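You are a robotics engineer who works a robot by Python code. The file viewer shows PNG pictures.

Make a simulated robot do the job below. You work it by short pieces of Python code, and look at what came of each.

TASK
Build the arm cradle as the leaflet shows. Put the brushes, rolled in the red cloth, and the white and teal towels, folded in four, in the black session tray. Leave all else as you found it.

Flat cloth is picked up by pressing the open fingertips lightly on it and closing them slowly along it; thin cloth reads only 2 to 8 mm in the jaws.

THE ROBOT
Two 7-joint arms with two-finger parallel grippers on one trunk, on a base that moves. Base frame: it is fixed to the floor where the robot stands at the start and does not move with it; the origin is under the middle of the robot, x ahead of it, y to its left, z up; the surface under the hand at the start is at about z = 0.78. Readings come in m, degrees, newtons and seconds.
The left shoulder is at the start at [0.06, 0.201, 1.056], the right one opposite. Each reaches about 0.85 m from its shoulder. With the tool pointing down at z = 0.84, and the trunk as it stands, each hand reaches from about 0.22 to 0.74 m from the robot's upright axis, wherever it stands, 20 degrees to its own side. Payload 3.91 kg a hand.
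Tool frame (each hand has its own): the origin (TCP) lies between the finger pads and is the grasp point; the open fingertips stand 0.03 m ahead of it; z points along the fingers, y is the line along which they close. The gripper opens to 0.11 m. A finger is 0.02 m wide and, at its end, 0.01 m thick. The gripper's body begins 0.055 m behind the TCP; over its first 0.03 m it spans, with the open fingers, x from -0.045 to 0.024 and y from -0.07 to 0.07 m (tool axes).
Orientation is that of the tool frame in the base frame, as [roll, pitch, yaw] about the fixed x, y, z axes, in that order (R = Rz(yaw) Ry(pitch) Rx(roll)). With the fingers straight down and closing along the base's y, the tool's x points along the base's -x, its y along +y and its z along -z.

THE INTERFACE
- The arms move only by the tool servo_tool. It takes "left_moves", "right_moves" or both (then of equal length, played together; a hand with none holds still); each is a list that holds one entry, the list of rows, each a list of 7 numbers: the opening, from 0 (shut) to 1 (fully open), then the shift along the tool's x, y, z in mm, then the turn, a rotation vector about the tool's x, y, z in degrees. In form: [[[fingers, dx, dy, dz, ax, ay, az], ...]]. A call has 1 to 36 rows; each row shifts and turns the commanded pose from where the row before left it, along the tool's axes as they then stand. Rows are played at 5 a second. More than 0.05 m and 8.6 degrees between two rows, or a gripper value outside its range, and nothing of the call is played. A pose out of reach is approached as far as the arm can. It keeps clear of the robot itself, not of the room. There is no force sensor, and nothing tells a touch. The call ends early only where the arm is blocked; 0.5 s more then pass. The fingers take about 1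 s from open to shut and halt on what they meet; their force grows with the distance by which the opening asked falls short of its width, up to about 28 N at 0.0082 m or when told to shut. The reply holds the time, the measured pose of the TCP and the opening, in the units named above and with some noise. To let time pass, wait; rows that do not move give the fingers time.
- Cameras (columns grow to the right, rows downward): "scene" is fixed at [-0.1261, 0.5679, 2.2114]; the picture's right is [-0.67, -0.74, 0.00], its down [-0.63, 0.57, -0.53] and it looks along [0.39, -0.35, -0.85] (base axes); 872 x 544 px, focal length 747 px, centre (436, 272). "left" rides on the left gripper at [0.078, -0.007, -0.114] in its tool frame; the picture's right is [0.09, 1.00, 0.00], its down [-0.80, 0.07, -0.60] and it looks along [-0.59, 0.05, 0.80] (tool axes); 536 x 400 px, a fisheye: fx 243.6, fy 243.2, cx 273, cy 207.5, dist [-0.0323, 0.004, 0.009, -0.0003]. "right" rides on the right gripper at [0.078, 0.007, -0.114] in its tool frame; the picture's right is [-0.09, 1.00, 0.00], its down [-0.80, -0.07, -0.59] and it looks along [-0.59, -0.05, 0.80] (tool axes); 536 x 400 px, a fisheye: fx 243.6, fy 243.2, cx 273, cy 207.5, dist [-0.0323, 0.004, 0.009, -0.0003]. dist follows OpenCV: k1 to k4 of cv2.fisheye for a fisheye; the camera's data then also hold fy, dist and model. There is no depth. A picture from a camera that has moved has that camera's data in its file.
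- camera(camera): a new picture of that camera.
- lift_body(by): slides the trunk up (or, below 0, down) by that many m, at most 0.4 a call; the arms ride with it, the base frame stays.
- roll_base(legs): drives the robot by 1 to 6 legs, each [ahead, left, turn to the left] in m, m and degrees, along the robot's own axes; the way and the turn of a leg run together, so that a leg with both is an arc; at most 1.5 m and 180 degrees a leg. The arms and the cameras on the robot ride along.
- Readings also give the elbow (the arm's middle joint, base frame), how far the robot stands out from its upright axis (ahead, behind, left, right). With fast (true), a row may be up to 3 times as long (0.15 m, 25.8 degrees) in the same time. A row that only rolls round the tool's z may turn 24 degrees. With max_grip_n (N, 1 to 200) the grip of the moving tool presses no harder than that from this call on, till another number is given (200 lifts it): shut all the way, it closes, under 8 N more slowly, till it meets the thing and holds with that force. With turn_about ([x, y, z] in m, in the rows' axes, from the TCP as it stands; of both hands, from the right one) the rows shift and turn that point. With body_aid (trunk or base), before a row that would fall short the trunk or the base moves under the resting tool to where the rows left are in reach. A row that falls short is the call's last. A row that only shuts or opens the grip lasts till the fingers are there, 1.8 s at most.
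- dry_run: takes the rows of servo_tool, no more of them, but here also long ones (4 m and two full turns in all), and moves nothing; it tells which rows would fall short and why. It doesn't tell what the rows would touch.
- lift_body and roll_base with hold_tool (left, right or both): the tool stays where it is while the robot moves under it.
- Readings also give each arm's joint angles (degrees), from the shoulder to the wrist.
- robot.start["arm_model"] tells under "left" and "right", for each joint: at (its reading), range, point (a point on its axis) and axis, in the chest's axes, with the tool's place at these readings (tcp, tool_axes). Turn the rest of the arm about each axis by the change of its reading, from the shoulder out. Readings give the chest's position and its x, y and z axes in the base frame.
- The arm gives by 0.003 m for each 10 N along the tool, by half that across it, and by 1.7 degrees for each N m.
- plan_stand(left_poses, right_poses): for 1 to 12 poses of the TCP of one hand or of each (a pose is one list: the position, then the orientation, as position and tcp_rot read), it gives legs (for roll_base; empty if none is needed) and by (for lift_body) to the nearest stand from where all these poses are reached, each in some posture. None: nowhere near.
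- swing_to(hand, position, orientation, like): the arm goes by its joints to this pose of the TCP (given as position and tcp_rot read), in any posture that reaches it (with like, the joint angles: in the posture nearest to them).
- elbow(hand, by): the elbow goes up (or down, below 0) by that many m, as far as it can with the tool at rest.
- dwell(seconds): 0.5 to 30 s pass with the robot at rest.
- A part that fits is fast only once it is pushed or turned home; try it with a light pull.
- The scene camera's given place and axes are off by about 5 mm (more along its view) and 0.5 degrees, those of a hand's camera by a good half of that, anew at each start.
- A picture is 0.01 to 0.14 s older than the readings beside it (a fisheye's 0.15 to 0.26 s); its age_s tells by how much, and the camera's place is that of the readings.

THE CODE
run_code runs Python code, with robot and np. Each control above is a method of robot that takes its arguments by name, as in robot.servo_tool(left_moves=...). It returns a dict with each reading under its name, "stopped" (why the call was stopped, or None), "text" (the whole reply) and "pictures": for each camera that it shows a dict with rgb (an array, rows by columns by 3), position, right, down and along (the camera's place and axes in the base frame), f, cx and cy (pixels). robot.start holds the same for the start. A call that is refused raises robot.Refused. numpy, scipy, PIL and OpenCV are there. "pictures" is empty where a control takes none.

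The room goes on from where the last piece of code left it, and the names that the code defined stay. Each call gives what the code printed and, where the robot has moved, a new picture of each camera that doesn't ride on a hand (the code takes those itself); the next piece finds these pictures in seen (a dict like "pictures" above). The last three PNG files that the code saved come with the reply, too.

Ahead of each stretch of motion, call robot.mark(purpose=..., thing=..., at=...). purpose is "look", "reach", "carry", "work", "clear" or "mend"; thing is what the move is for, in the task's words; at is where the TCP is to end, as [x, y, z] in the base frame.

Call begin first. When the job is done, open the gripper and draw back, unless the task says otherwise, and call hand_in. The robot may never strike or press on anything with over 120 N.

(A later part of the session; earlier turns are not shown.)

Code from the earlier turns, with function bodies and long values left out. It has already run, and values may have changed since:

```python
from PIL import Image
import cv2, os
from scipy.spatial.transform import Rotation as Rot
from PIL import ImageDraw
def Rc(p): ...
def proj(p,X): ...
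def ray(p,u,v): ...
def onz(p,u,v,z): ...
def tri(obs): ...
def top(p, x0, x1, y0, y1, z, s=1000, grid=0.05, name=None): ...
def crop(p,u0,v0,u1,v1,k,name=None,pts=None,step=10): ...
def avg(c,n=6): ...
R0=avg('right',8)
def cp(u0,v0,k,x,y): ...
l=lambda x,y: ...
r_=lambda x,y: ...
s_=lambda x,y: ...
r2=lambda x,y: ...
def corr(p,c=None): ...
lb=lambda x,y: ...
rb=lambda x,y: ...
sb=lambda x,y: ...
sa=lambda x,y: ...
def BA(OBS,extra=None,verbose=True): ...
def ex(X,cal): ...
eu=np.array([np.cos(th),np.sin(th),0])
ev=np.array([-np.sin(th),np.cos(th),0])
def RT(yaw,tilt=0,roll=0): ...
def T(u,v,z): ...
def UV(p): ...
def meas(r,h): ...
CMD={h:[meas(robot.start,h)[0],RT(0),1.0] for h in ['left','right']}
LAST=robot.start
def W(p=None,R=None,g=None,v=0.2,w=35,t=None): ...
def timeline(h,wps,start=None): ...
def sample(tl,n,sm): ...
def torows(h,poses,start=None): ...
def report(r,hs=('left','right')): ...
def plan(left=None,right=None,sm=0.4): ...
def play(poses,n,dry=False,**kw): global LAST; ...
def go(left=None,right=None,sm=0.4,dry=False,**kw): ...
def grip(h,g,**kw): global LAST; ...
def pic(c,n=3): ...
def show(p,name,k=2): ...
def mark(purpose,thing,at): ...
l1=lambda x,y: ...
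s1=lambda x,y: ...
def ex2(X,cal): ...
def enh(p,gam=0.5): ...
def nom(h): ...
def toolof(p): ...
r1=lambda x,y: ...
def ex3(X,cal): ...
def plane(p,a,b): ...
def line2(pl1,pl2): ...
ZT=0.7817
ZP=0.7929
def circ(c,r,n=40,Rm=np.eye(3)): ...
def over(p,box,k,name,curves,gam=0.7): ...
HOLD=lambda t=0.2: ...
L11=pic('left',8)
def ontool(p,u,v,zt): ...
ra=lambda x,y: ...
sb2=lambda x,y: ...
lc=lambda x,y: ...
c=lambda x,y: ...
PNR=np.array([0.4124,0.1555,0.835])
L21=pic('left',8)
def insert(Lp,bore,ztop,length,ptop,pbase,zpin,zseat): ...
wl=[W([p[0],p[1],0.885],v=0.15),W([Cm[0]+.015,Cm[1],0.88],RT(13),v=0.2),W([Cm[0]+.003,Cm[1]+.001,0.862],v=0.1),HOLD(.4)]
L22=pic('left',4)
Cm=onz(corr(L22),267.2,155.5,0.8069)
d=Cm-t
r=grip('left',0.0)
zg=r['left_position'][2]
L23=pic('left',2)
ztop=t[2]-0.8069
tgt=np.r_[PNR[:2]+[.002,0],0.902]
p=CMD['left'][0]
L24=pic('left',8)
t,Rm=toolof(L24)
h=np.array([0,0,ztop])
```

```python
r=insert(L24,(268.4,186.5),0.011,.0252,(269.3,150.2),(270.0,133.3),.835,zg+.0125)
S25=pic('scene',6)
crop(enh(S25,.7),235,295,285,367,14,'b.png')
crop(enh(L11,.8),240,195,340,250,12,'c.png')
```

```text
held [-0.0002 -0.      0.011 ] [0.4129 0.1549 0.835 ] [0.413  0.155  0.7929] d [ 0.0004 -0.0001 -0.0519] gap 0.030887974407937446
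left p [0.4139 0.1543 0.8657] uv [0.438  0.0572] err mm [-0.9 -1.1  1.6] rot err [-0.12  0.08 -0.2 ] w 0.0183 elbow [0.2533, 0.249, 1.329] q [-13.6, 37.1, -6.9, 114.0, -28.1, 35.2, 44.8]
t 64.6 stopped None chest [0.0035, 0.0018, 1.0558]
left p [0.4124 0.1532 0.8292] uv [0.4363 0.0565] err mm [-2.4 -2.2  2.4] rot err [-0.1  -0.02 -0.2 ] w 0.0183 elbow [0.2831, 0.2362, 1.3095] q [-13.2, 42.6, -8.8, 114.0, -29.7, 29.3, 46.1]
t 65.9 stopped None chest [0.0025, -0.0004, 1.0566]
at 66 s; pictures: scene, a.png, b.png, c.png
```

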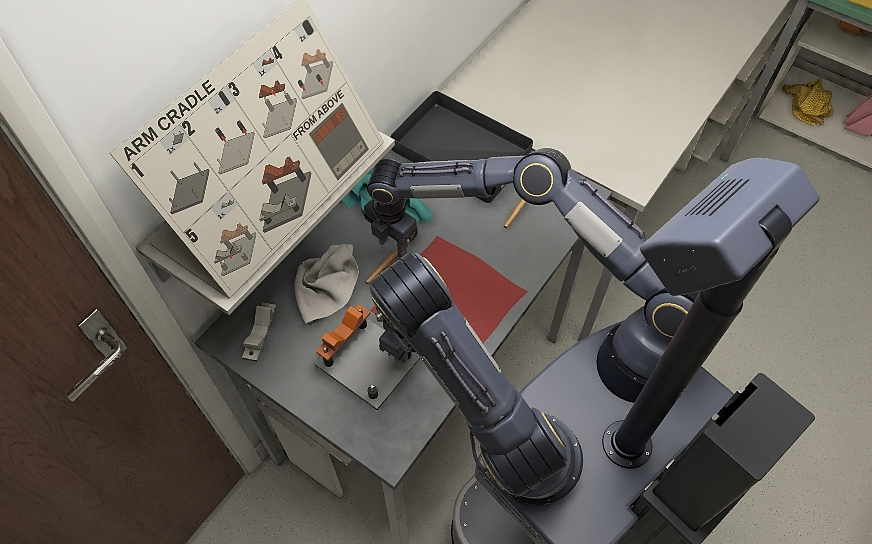

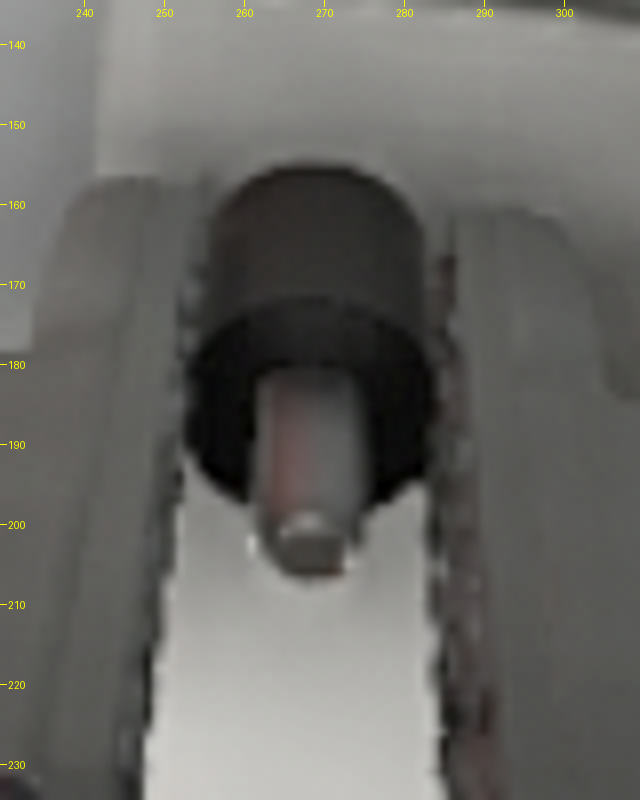

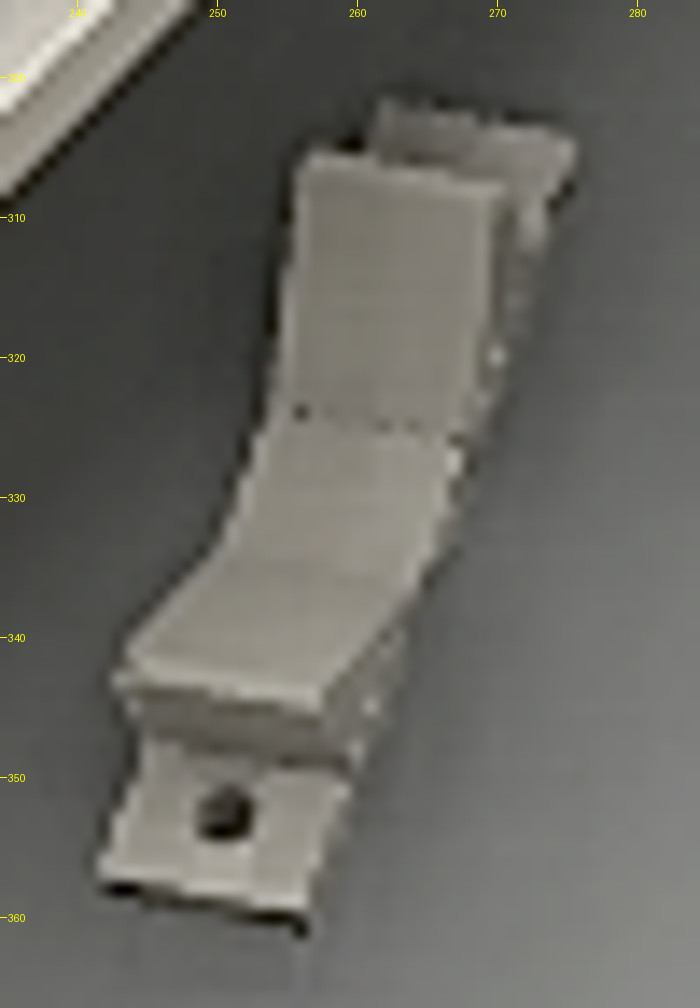

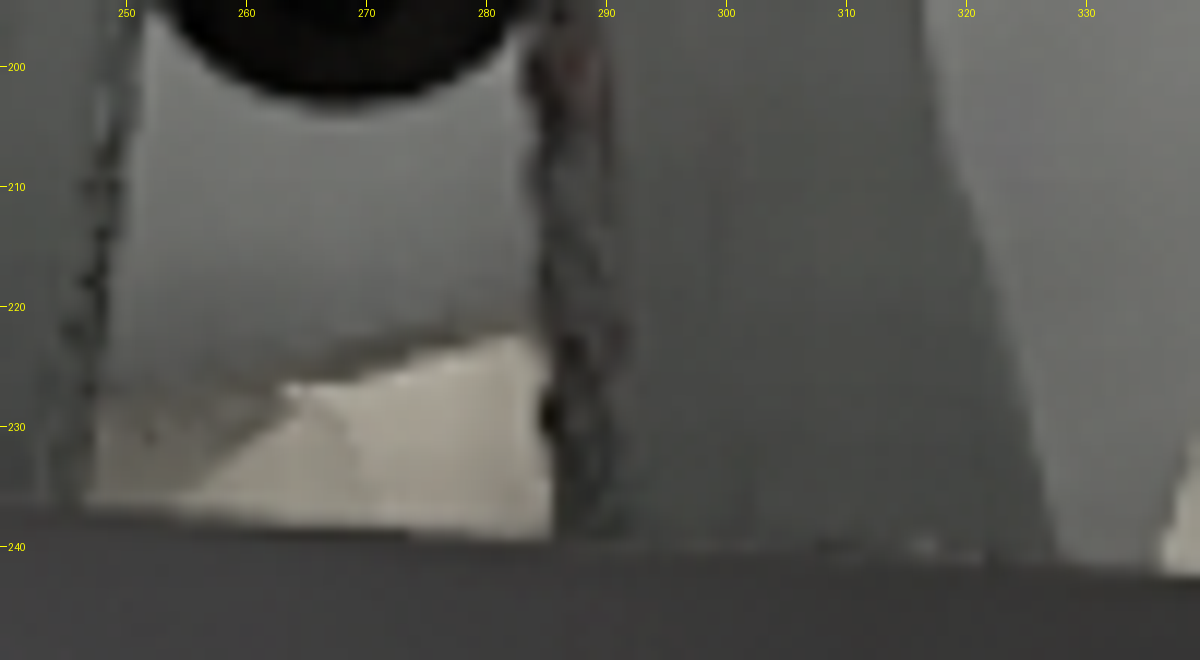

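```python
s25=corr(S25); c=lambda x,y:onz(s25,*cp(235,295,14,x,y),0.7877)
wh=c(225,815); n1,n2,f1,f2=c(100,875),c(308,905),c(380,100),c(575,140)
ax=(f1+f2-n1-n2)/2; wyaw=np.degrees(np.arctan2(ax[1],ax[0])); print(wh,UV(wh),wyaw,np.linalg.norm(ax),np.linalg.norm(n1-n2)); ax/=np.linalg.norm(ax)
def boxd(q,lo,hi): return np.linalg.norm(np.maximum(0,np.maximum(np.array(lo)-q,q-np.array(hi))))
def shelfclear(h,poses,zs=None):
    zs=zs or LAST['chest position'][2]
    sh=np.array([0.06,0.201 if h=='left' else -0.201,zs]); out=[]
    for p,Rm,g in poses:
        w=p-Rm[:,2]*0.205; d=np.linalg.norm(w-sh); e=(w-sh)/d; dd=min(d,0.649)
        a=(0.338**2-0.312**2+dd*dd)/(2*dd); hh=np.sqrt(max(0.338**2-a*a,0)); up=np.array([0,0,1])-e*e[2]; up/=np.linalg.norm(up)
        el=sh+e*a+up*hh
        m=min(boxd(UV(w+(el-w)*s),[0.618,-0.165,1.122],[0.85,0.295,1.5])-(0.042+0.012*s) for s in np.linspace(0,1,15))
        m=min(m,min(boxd(UV(p+Rm@q),[0.618,-0.165,1.122],[0.85,0.295,1.5])-.02 for q in np.array([[.078,0,-.114],[-.04,.06,-.11],[-.04,-.06,-.11]])))
        out.append((m,d))
    out=np.array(out); print(h,'shelf clearance min %.3f at row %d; wrist reach max %.3f'%(out[:,0].min(),out[:,0].argmin(),out[:,1].max()))
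def check(left=None,right=None,sm=0.4):
    poses,n=plan(left,right,sm)
    for h in poses: shelfclear(h,poses[h])
    play(poses,n,True)
RW=RT(wyaw,25); GW=wh+ax*0.013; GW[2]=0.8165
print(GW,UV(GW))
p=CMD['left'][0].copy()
HW=GW-RW[:,2]*0.04
wl=[W([p[0],p[1],0.888],v=0.15),W(T(0.45,0.20,0.888),RT(-15,12),0.55),W(T(0.55,0.28,0.862),RT(wyaw,25)),W(HW,RW,v=0.15),HOLD(.4)]
check(left=wl+[W(GW)])
```

```text
[0.6378 0.3947 0.7877] [0.7103 0.2411 0.7877] -52.92506087911503 0.13488615887074518 0.03216581845094583
[0.6457 0.3843 0.8165] [0.7156 0.2292 0.8165]
left shelf clearance min 0.002 at row 18; wrist reach max 0.593
every row is in reach
at 66 s; pictures: scene
```

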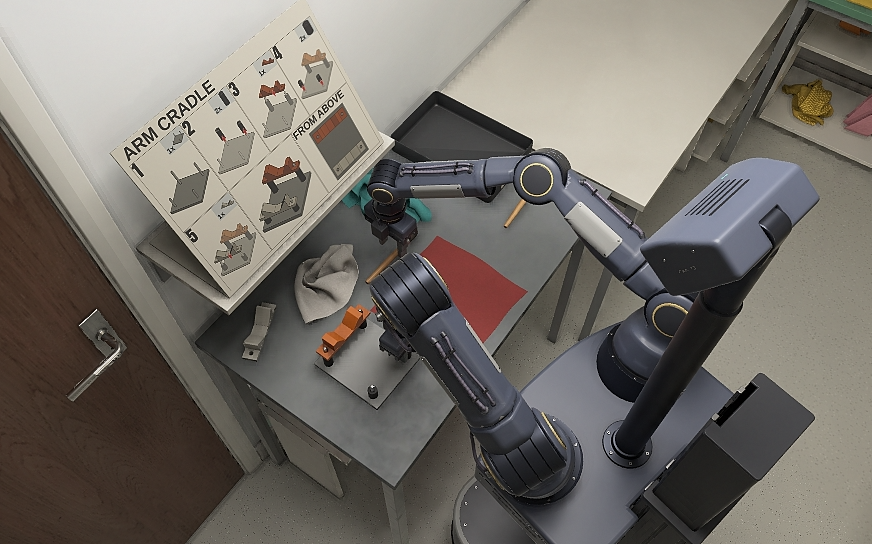

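```python
RW=RT(wyaw,32); GW=wh+ax*0.009; GW[2]=0.8160
HW=GW-ax*0.035+[0,0,.016]
wl=[W([p[0],p[1],0.888],v=0.15),W(T(0.45,0.20,0.888),RT(-15,14),0.55),W(T(0.55,0.285,0.85),RW),W(HW,RW,v=0.15),HOLD(.4)]
check(left=wl+[W(GW)])
```

```text
left shelf clearance min 0.036 at row 21; wrist reach max 0.589
every row is in reach
at 66 s; pictures: scene
```

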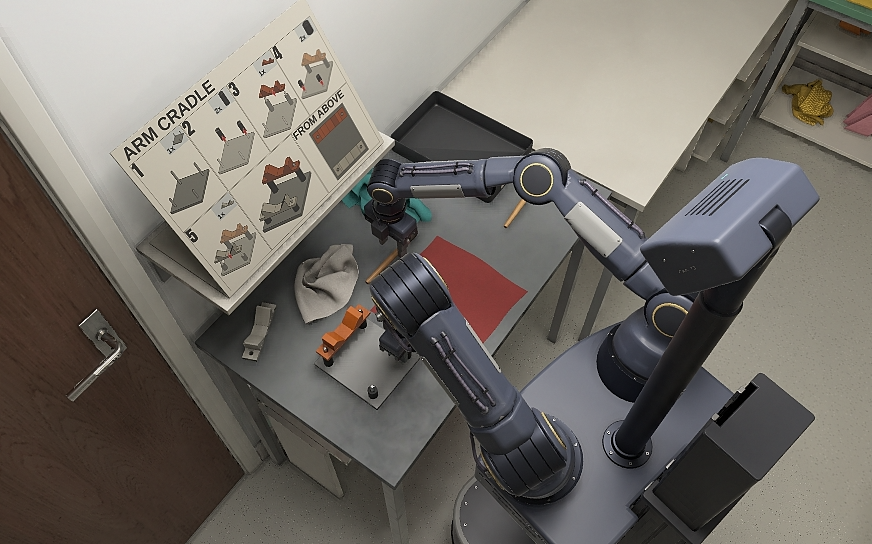

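```python
mark('clear','second short spacer of the arm cradle',[p[0],p[1],0.888])
go(left=[W(p+[0,0,.003],g=0.42,t=0.6),HOLD(.2)],sm=0.2)
mark('reach','pale saddle of the arm cradle',GW)
go(left=wl)
L26=pic('left',6); print(toolof(L26)[0])
crop(enh(corr(L26),.7),180,90,360,250,7,'a.png',[wh,n1,n2,f1,f2])
```

```text
left p [0.4142 0.1552 0.8309] uv [0.4385 0.058 ] err mm [-0.6 -0.2  1.1] rot err [ 0.15  0.24 -0.2 ] w 0.0465 elbow [0.2831, 0.2362, 1.3095] q [-13.1, 42.6, -8.6, 113.7, -29.4, 29.9, 45.8]
t 67.5 stopped None chest [0.0028, -0.0004, 1.0565]
left p [0.6218 0.4149 0.8328] uv [0.6992 0.2644] err mm [-0.3 -0.5  0.8] rot err [-0.02  0.2   0.12] w 0.0602 elbow [0.2716, 0.4541, 1.1312] q [45.5, 62.3, 34.6, 54.3, -18.5, 55.7, -78.7]
t 72.0 stopped None chest [0.0034, 0.002, 1.0565]
[0.6214 0.4152 0.8332]
at 72 s; pictures: scene, a.png
```

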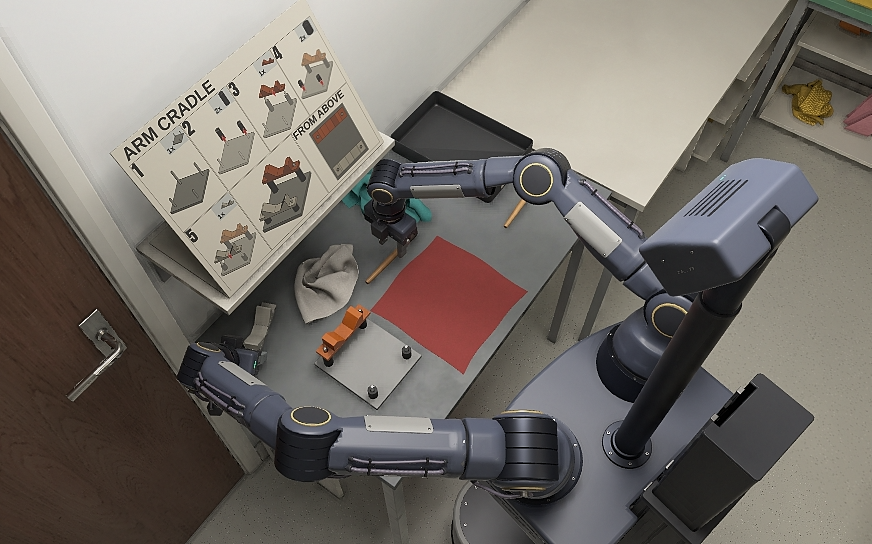

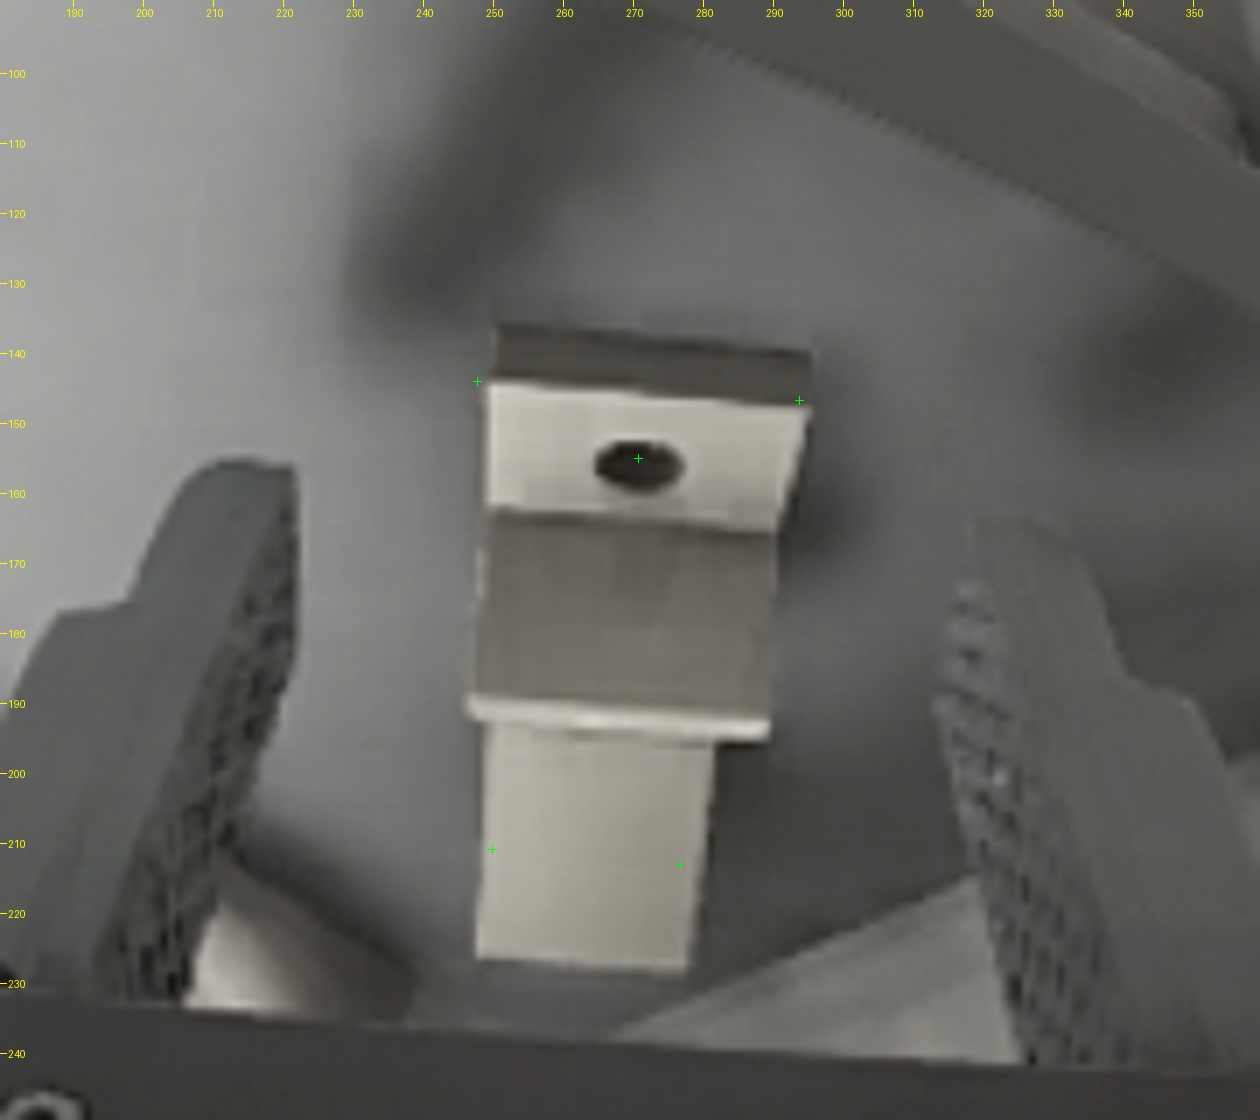

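```python
go(left=[W(GW+[0,0,0],v=0.07)])
r=grip('left',0.0); zg=r['left_position'][2]
L27=pic('left',6); print(toolof(L27)[0])
crop(enh(L27,.7),215,130,325,250,10,'a.png')
```

```text
left p [0.6426 0.3868 0.8166] uv [0.7131 0.2323] err mm [-0.6 -0.7  0.6] rot err [-0.02  0.2   0.12] w 0.0602 elbow [0.2892, 0.4394, 1.1175] q [41.6, 65.5, 33.3, 52.0, -19.2, 53.7, -76.5]
t 73.3 stopped None chest [0.0035, 0.0019, 1.0565]
left p [0.6425 0.3873 0.8171] uv [0.7132 0.2328] err mm [-0.7 -0.2  1.1] rot err [0.03 0.13 0.17] w 0.0315 elbow [0.2892, 0.4394, 1.1175] q [41.6, 65.5, 33.3, 52.0, -19.2, 53.7, -76.6]
t 75.0 stopped None chest [0.0034, 0.0019, 1.0565]
[0.6421 0.3879 0.817 ]
at 75 s; pictures: scene, a.png
```

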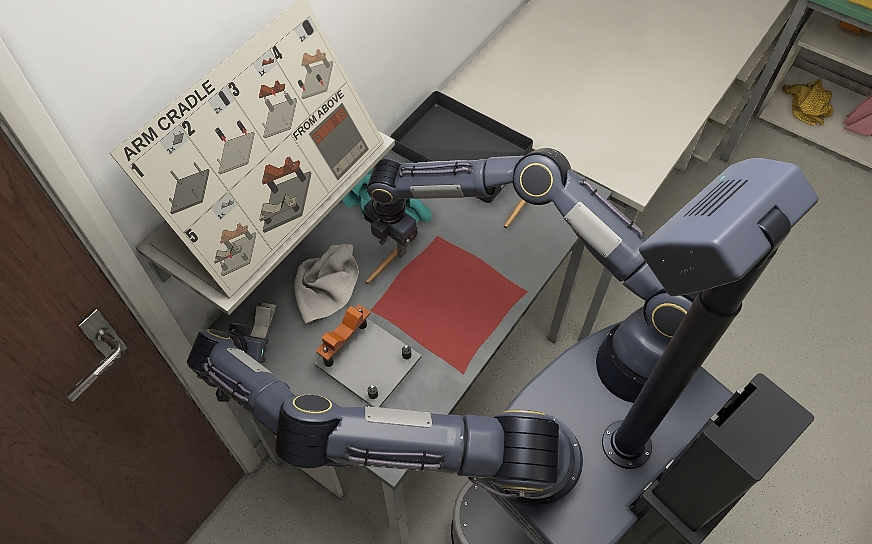

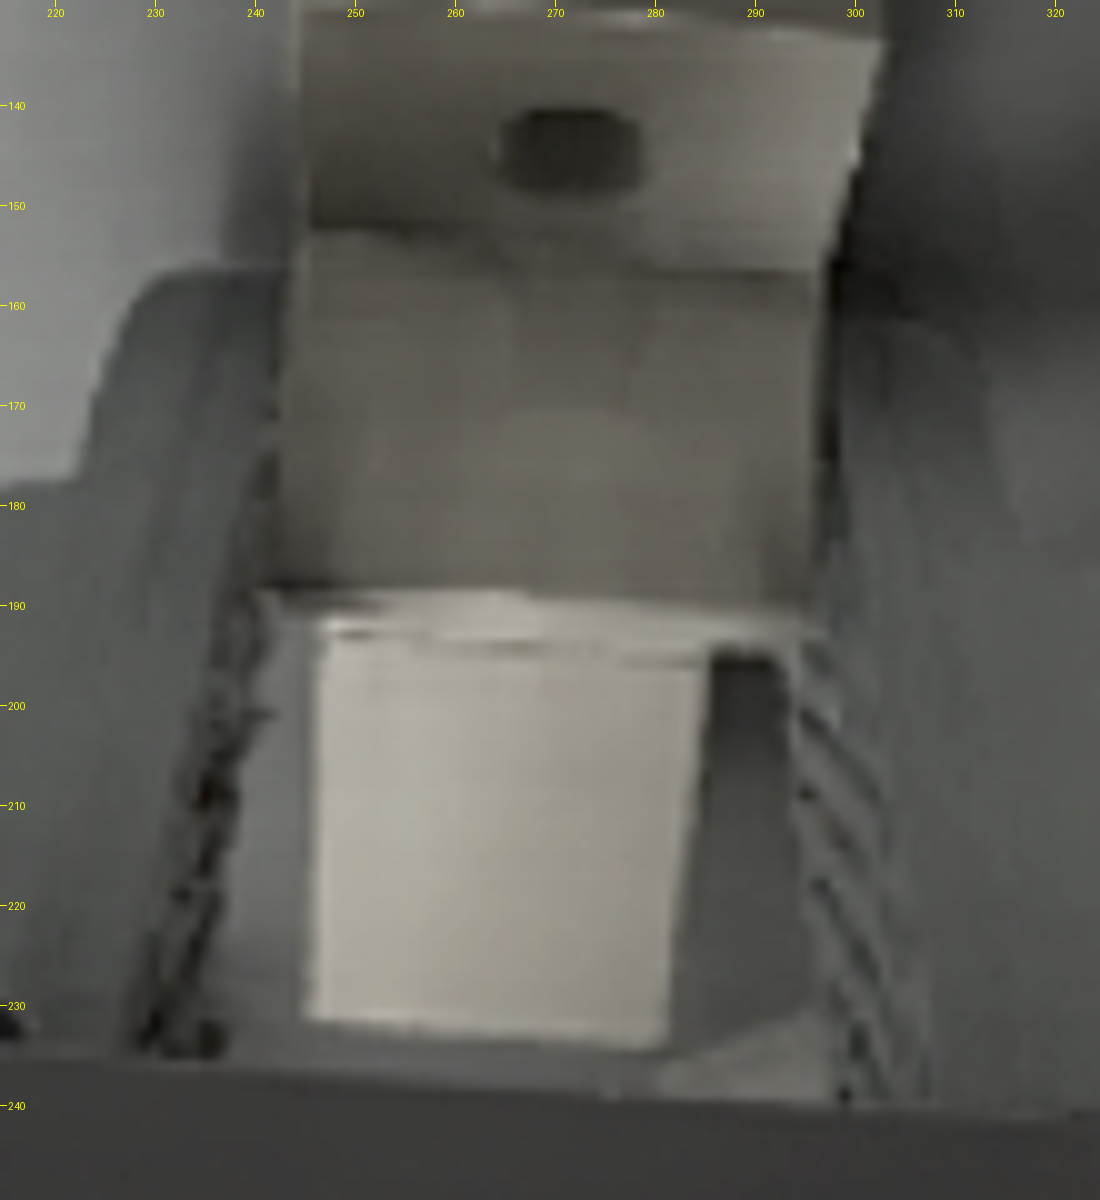

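```python
p27=corr(L27); t,Rm=toolof(L27)
hole=onz(p27,271.4,144.7,0.7877); fe=onz(p27,263.0,232.8,0.8117); print(hole,fe,np.linalg.norm((fe-hole)[:2]))
a=fe-hole; a[2]=0; a/=np.linalg.norm(a); print(np.degrees(np.arctan2(a[1],a[0])))
holeT=Rm.T@(hole-t); axT=Rm.T@a; upT=Rm.T@[0,0,1]; print(holeT,axT,upT)
PNL=np.array([0.3903,0.2630,0.835]); PNR=np.array([0.4128,0.1552,0.835])
yaw=np.degrees(np.arctan2(*(PNR-PNL)[[1,0]])); print(yaw)
RP=RT(yaw,32); tgt=PNL+[0.001,0.0005,.022+.006]-RP@holeT; print(tgt,UV(tgt))
wl=[W(GW+[0,0,.012]-ax*.005,v=0.06),W(T(0.66,0.30,0.838),v=0.15),W(T(0.55,0.335,0.868),RT(-62,32)),W(T(0.455,0.27,0.90),RP),W(tgt,RP,v=0.12),HOLD(.4)]
check(left=wl)
```

```text
[0.6365 0.3948 0.7877] [0.6998 0.3119 0.8117] 0.10422206241254121
-52.66232739428514
[ 0.023  -0.0002  0.0202] [-0.8485  0.0019  0.5291] [-0.5291 -0.0024 -0.8485]
-78.21048805175803
[0.3933 0.2549 0.8923] [0.4406 0.1599 0.8923]
left shelf clearance min 0.033 at row 1; wrist reach max 0.589
every row is in reach
at 75 s; pictures: scene
```

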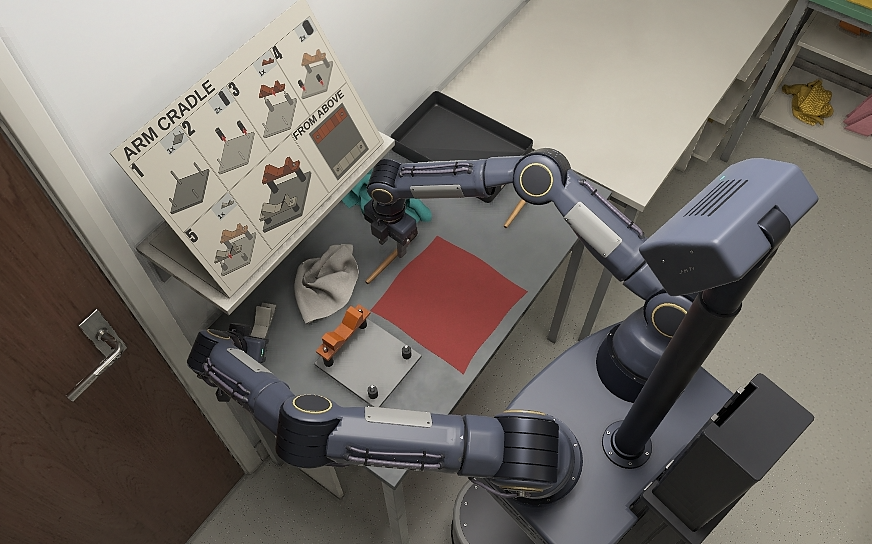

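```python
mark('carry','pale saddle of the arm cradle',[tgt[0],tgt[1],0.853])
go(left=wl)
L28=pic('left',8); S28=pic('scene',6); R28=pic('right',6)
t,Rm=toolof(L28); print(t,Rot.from_matrix(Rm@RP.T).as_rotvec(degrees=True))
h1=t+Rm@holeT; h2=t+Rm@(holeT+axT*0.11); print(h1,h2)
over(corr(L28),(225,70,315,170),10,'a.png',[circ(PNL,.004),circ([PNL[0],PNL[1],ZP+.001],.0095),circ([PNL[0],PNL[1],ZP+.026],.0095),circ(h1,.0047)])
over(corr(S28),(350,320,440,410),11,'b.png',[circ(PNR,.004),circ(PNL,.004),circ(h1,.0047),circ(h2,.0047)])
show(L28,'l.png')
```

```text
left p [0.3924 0.2537 0.893 ] uv [0.4394 0.1589] err mm [-0.9 -1.2  0.7] rot err [0.16 0.21 0.3 ] w 0.0315 elbow [0.1451, 0.4512, 1.2674] q [62.0, 32.5, 46.7, 116.0, -16.4, 39.4, -87.1]
t 78.9 stopped None chest [0.0019, 0.0015, 1.0567]
[0.391  0.2545 0.895 ] [0.0765 0.2195 0.3056]
[0.3888 0.2631 0.8657] [0.4121 0.1556 0.8655]
at 79 s; pictures: scene, a.png, b.png, l.png
```

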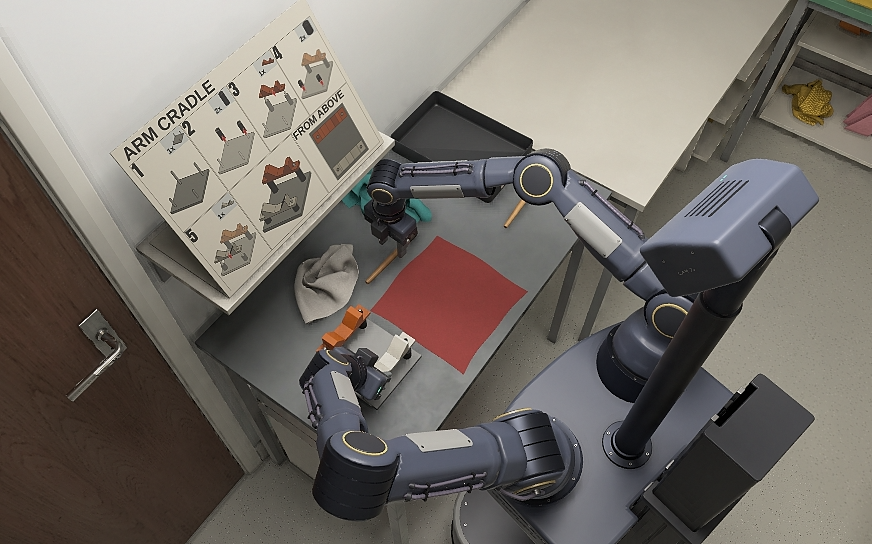

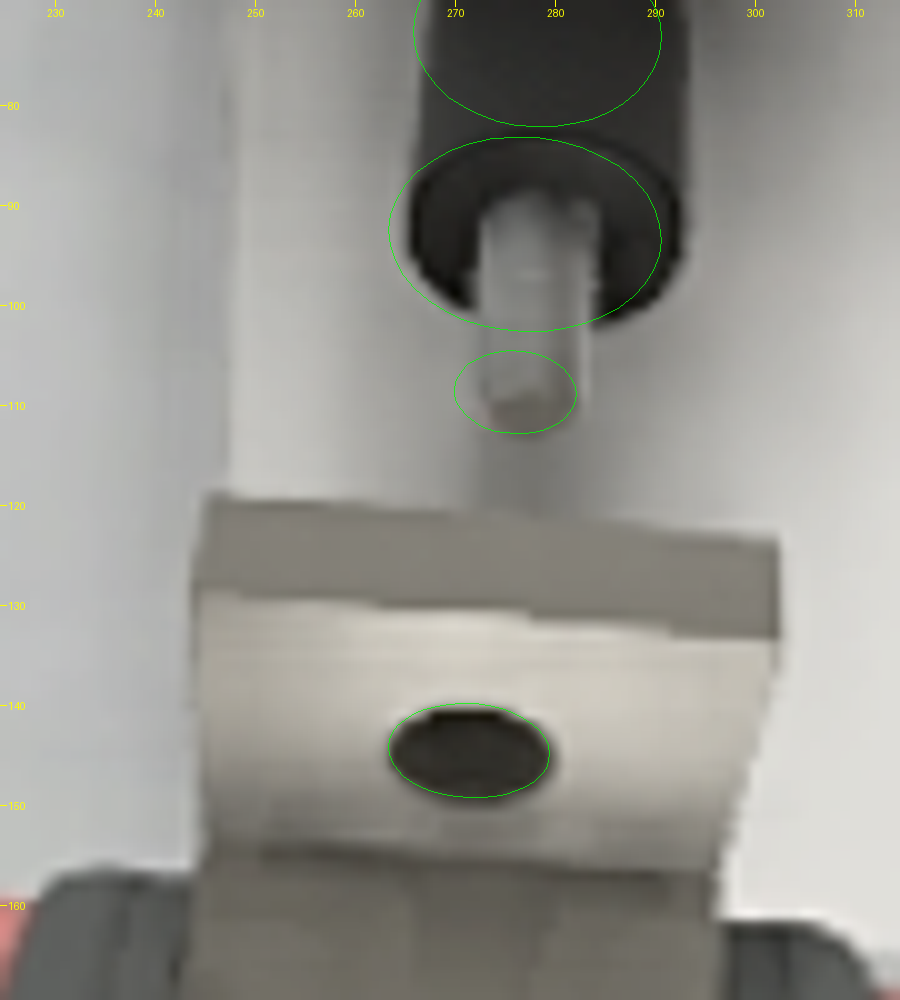

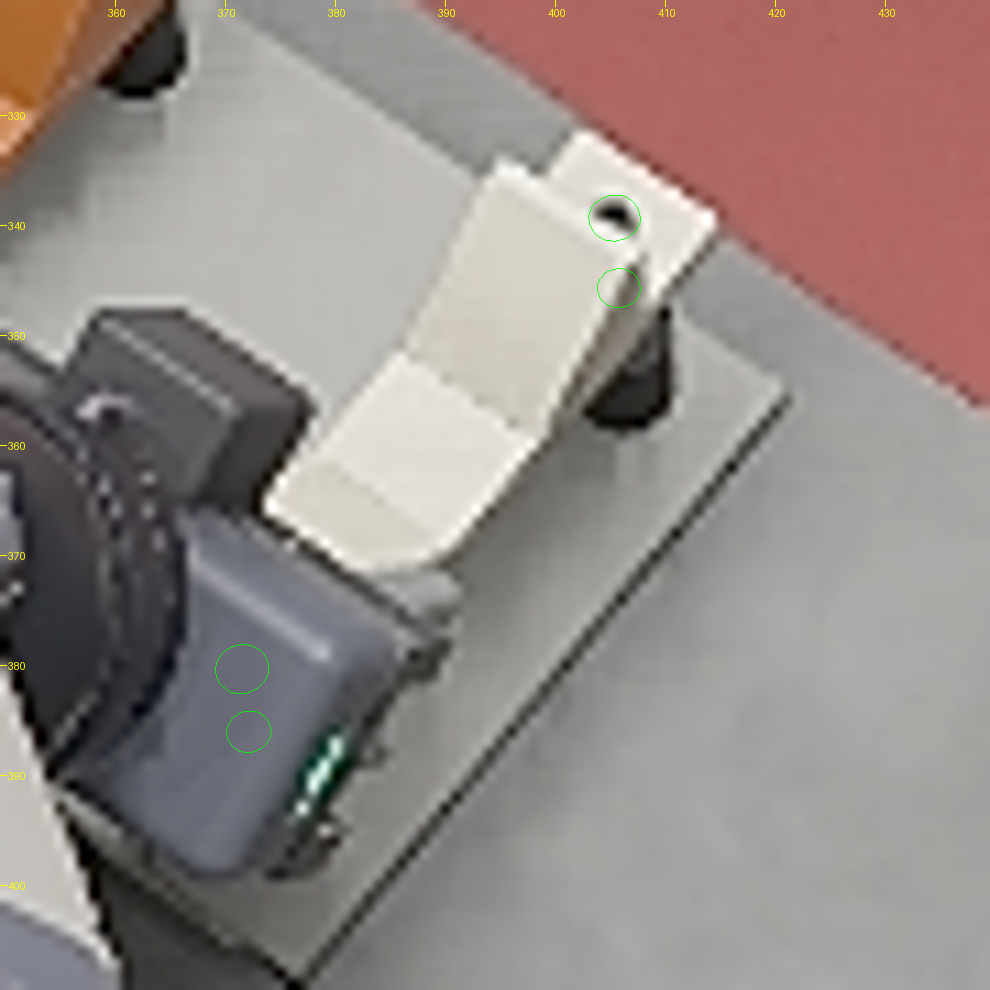

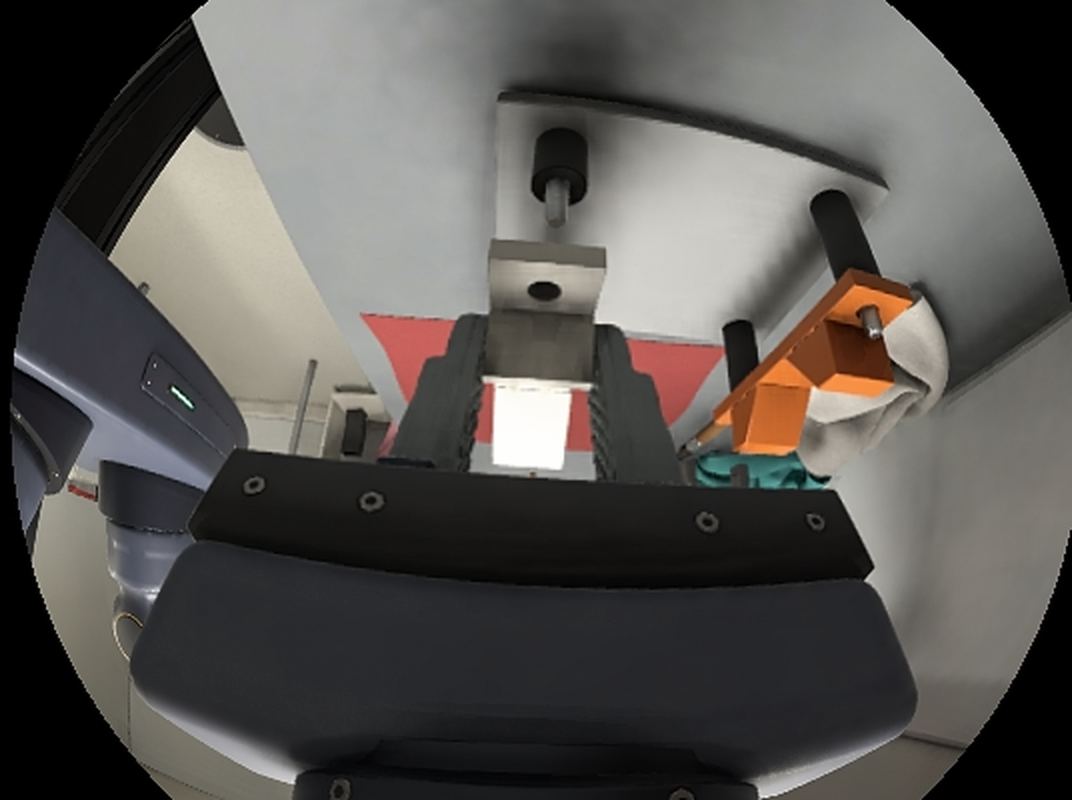

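```python
p28=corr(L28); s28=corr(S28)
hn=onz(p28,271.8,145.2,h1[2]); pn=onz(p28,277.6,109.3,.835); sp=onz(p28,279.2,92.8,ZP+.026)
print('near',pn-hn,sp-hn)
crop(enh(S28,1.2),392,325,422,365,24,'a.png')
fh=onz(s28,405.4,340.0,h2[2]); fp=onz(s28,*s1(1200,780)[1:],.835); print('far',fp-fh,fp,fh)
fe=onz(p28,*cp(0,0,2,527,468),h2[2]+0.024); print(np.degrees(np.arctan2(*(fe-hn)[[1,0]])))
crop(enh(p28,.8),200,30,470,250,5,'b.png')
crop(enh(S25,1.2),392,325,422,365,24,'c.png')
```

```text
near [ 0.0023  0.0002 -0.0307] [ 0.0025  0.0013 -0.0468]
far [ 0.0013 -0.0013 -0.0305] [0.4122 0.1554 0.835 ] [0.4109 0.1566 0.8655]
-77.88356421414346
at 79 s; pictures: a.png, b.png, c.png
```

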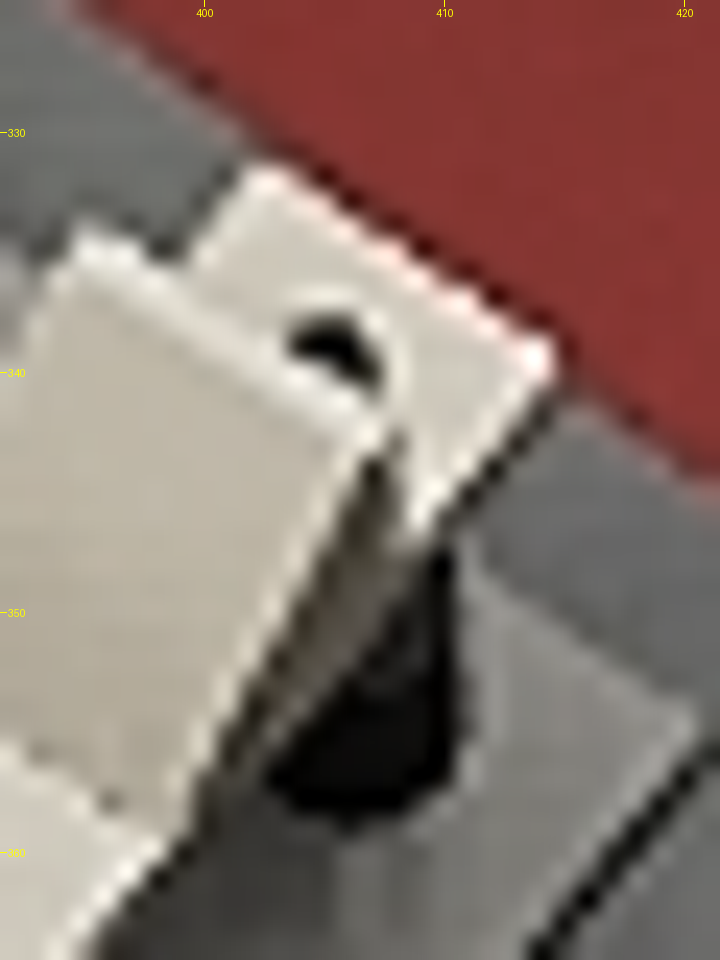

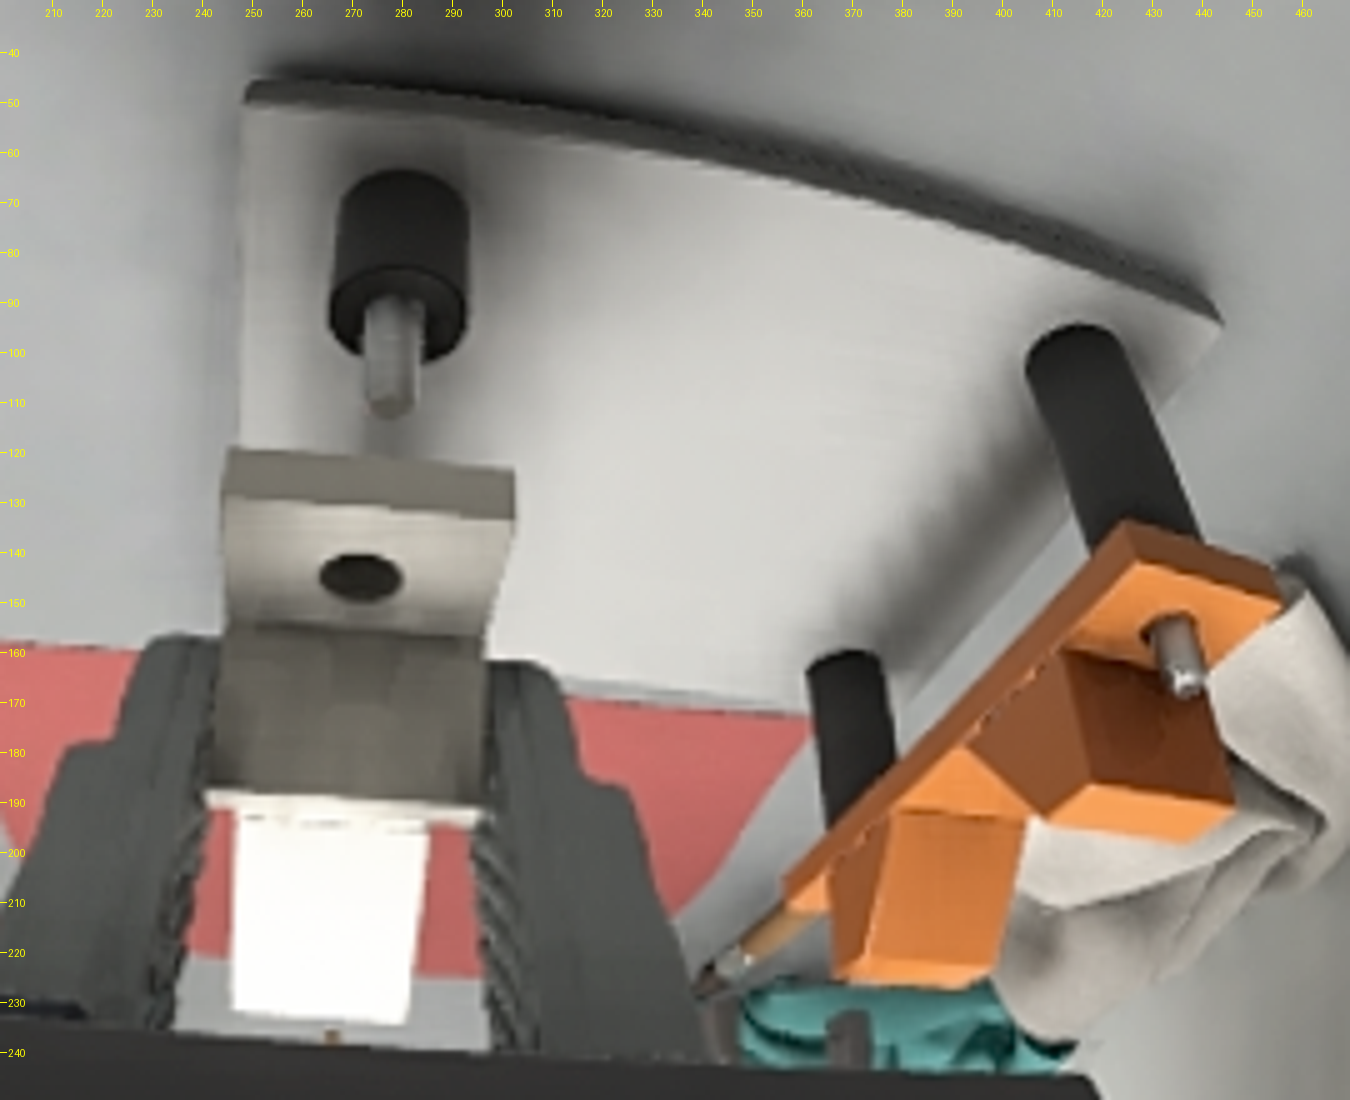

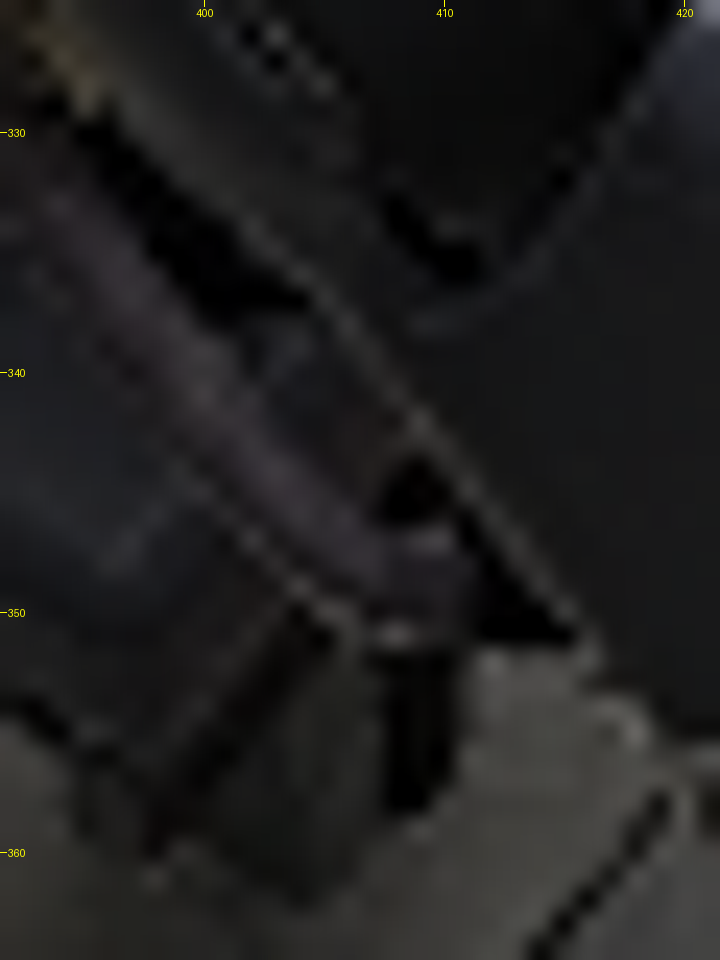

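```python
p=CMD['left'][0]+[0.0020,0.0,0]; RP2=RT(yaw-0.3,32)
r=go(left=[W(p-[0,0,.016],RP2,v=0.06),W(p-[0,0,.031],v=0.025),HOLD()])
L29=pic('left',6); S29=pic('scene',6)
a=crop(enh(L29,.7),228,100,318,190,8);b=crop(enh(S29,1.1),385,325,430,370,16)
Image.fromarray(np.hstack([np.array(a),np.array(b)])).save('a.png')
```

```text
left p [0.394  0.2551 0.863 ] uv [0.4413 0.1599] err mm [-1.3  0.2  1.7] rot err [-0.18 -0.12  0.16] w 0.0315 elbow [0.1589, 0.4635, 1.2468] q [60.4, 37.5, 43.1, 115.3, -19.7, 36.0, -87.7]
t 80.6 stopped None chest [0.0019, 0.0015, 1.0567]
at 81 s; pictures: scene, a.png
```

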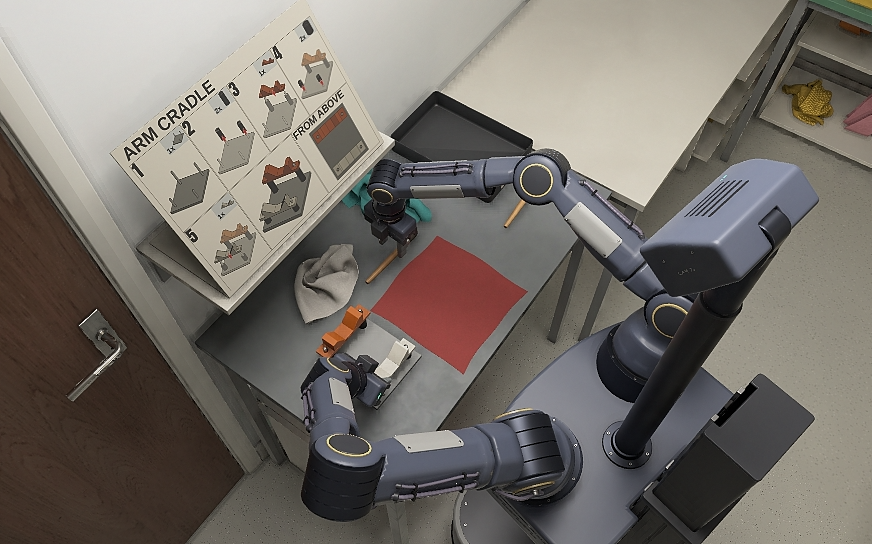

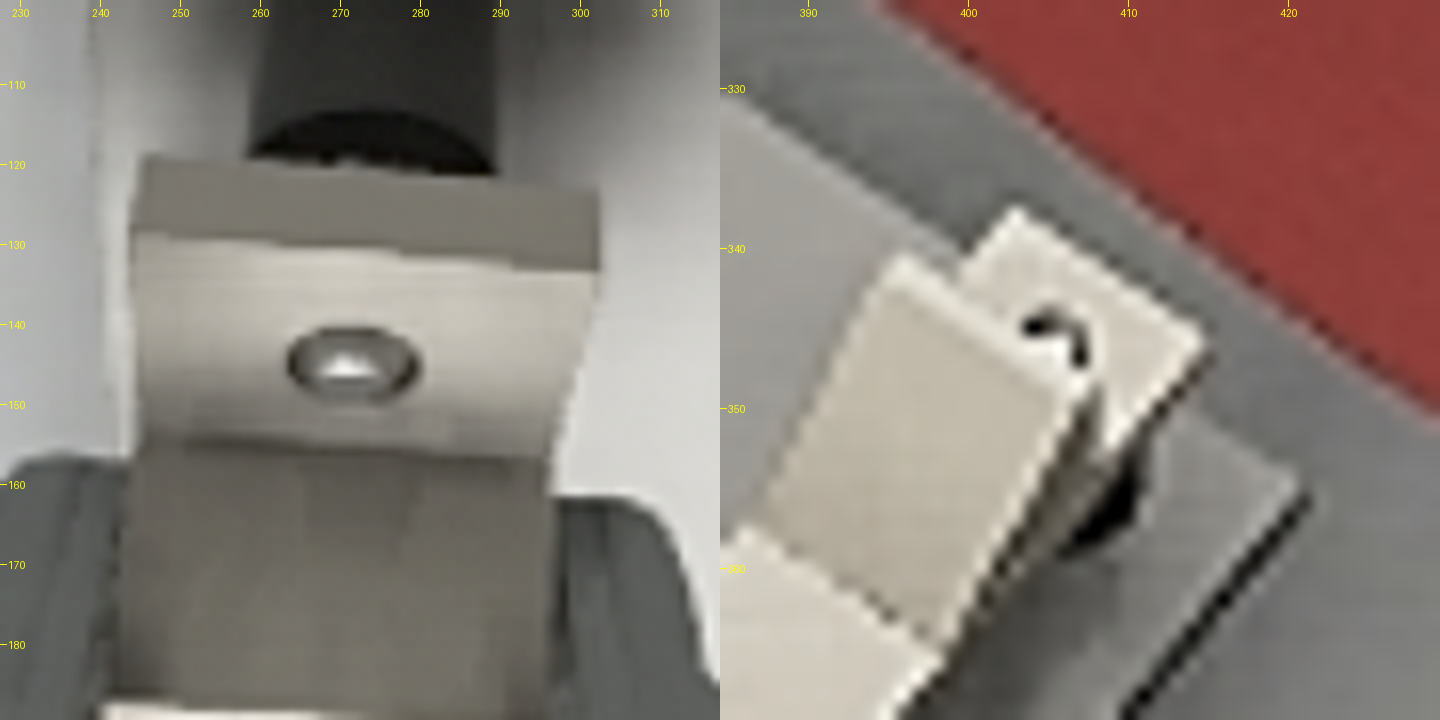

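```python
p=CMD['left'][0].copy()
r=go(left=[W([p[0],p[1],0.8500],v=0.025),HOLD()])
L30=pic('left',6); S30=pic('scene',6)
a=crop(enh(L30,.7),228,100,318,190,8);b=crop(enh(S30,1.1),385,325,430,370,16)
Image.fromarray(np.hstack([np.array(a),np.array(b)])).save('a.png')
def topuv(p,u0,u1,v0,v1,z,s=1500,grid=0.05,name=None,pts=None):
    Wd=int((v1-v0)*s);H=int((u1-u0)*s)
    vv,uu=np.meshgrid(v1-(np.arange(Wd)+.5)/s,u1-(np.arange(H)+.5)/s)
    Xw=uu[...,None]*eu+vv[...,None]*ev+np.array([0,0,z])
    uv=proj(corr(p),Xw).astype(np.float32)
    im=Image.fromarray(cv2.remap(np.ascontiguousarray(p['rgb']),uv[...,0],uv[...,1],cv2.INTER_CUBIC))
    d=ImageDraw.Draw(im,'RGBA')
    if grid:
        for x in np.arange(np.ceil(u0/grid)*grid,u1,grid):
            d.line([(0,(u1-x)*s),(Wd,(u1-x)*s)],fill=(0,255,255,50)); d.text((2,(u1-x)*s),'%.2f'%x,fill=(255,255,0,255))
        for y in np.arange(np.ceil(v0/grid)*grid,v1,grid):
            d.line([((v1-y)*s,0),((v1-y)*s,H)],fill=(0,255,255,50)); d.text(((v1-y)*s+2,2),'%.2f'%y,fill=(255,255,0,255))
    if name: im.save(name)
    return im
topuv(S30,0.27,0.85,-0.6,0.3,ZT+.003,1600,name='b.png')
topuv(R0,0.27,0.85,-0.6,0.3,ZT+.006,1600,name='c.png')
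```

```text
left p [0.3937 0.2535 0.8539] uv [0.4406 0.1584] err mm [-1.6 -1.4  3.9] rot err [0.   0.   0.01] w 0.0315 elbow [0.1672, 0.4652, 1.2409] q [59.7, 38.8, 41.8, 115.0, -20.7, 35.0, -87.5]
t 81.9 stopped None chest [0.0015, 0.0012, 1.0568]
at 82 s; pictures: scene, a.png, b.png, c.png
```

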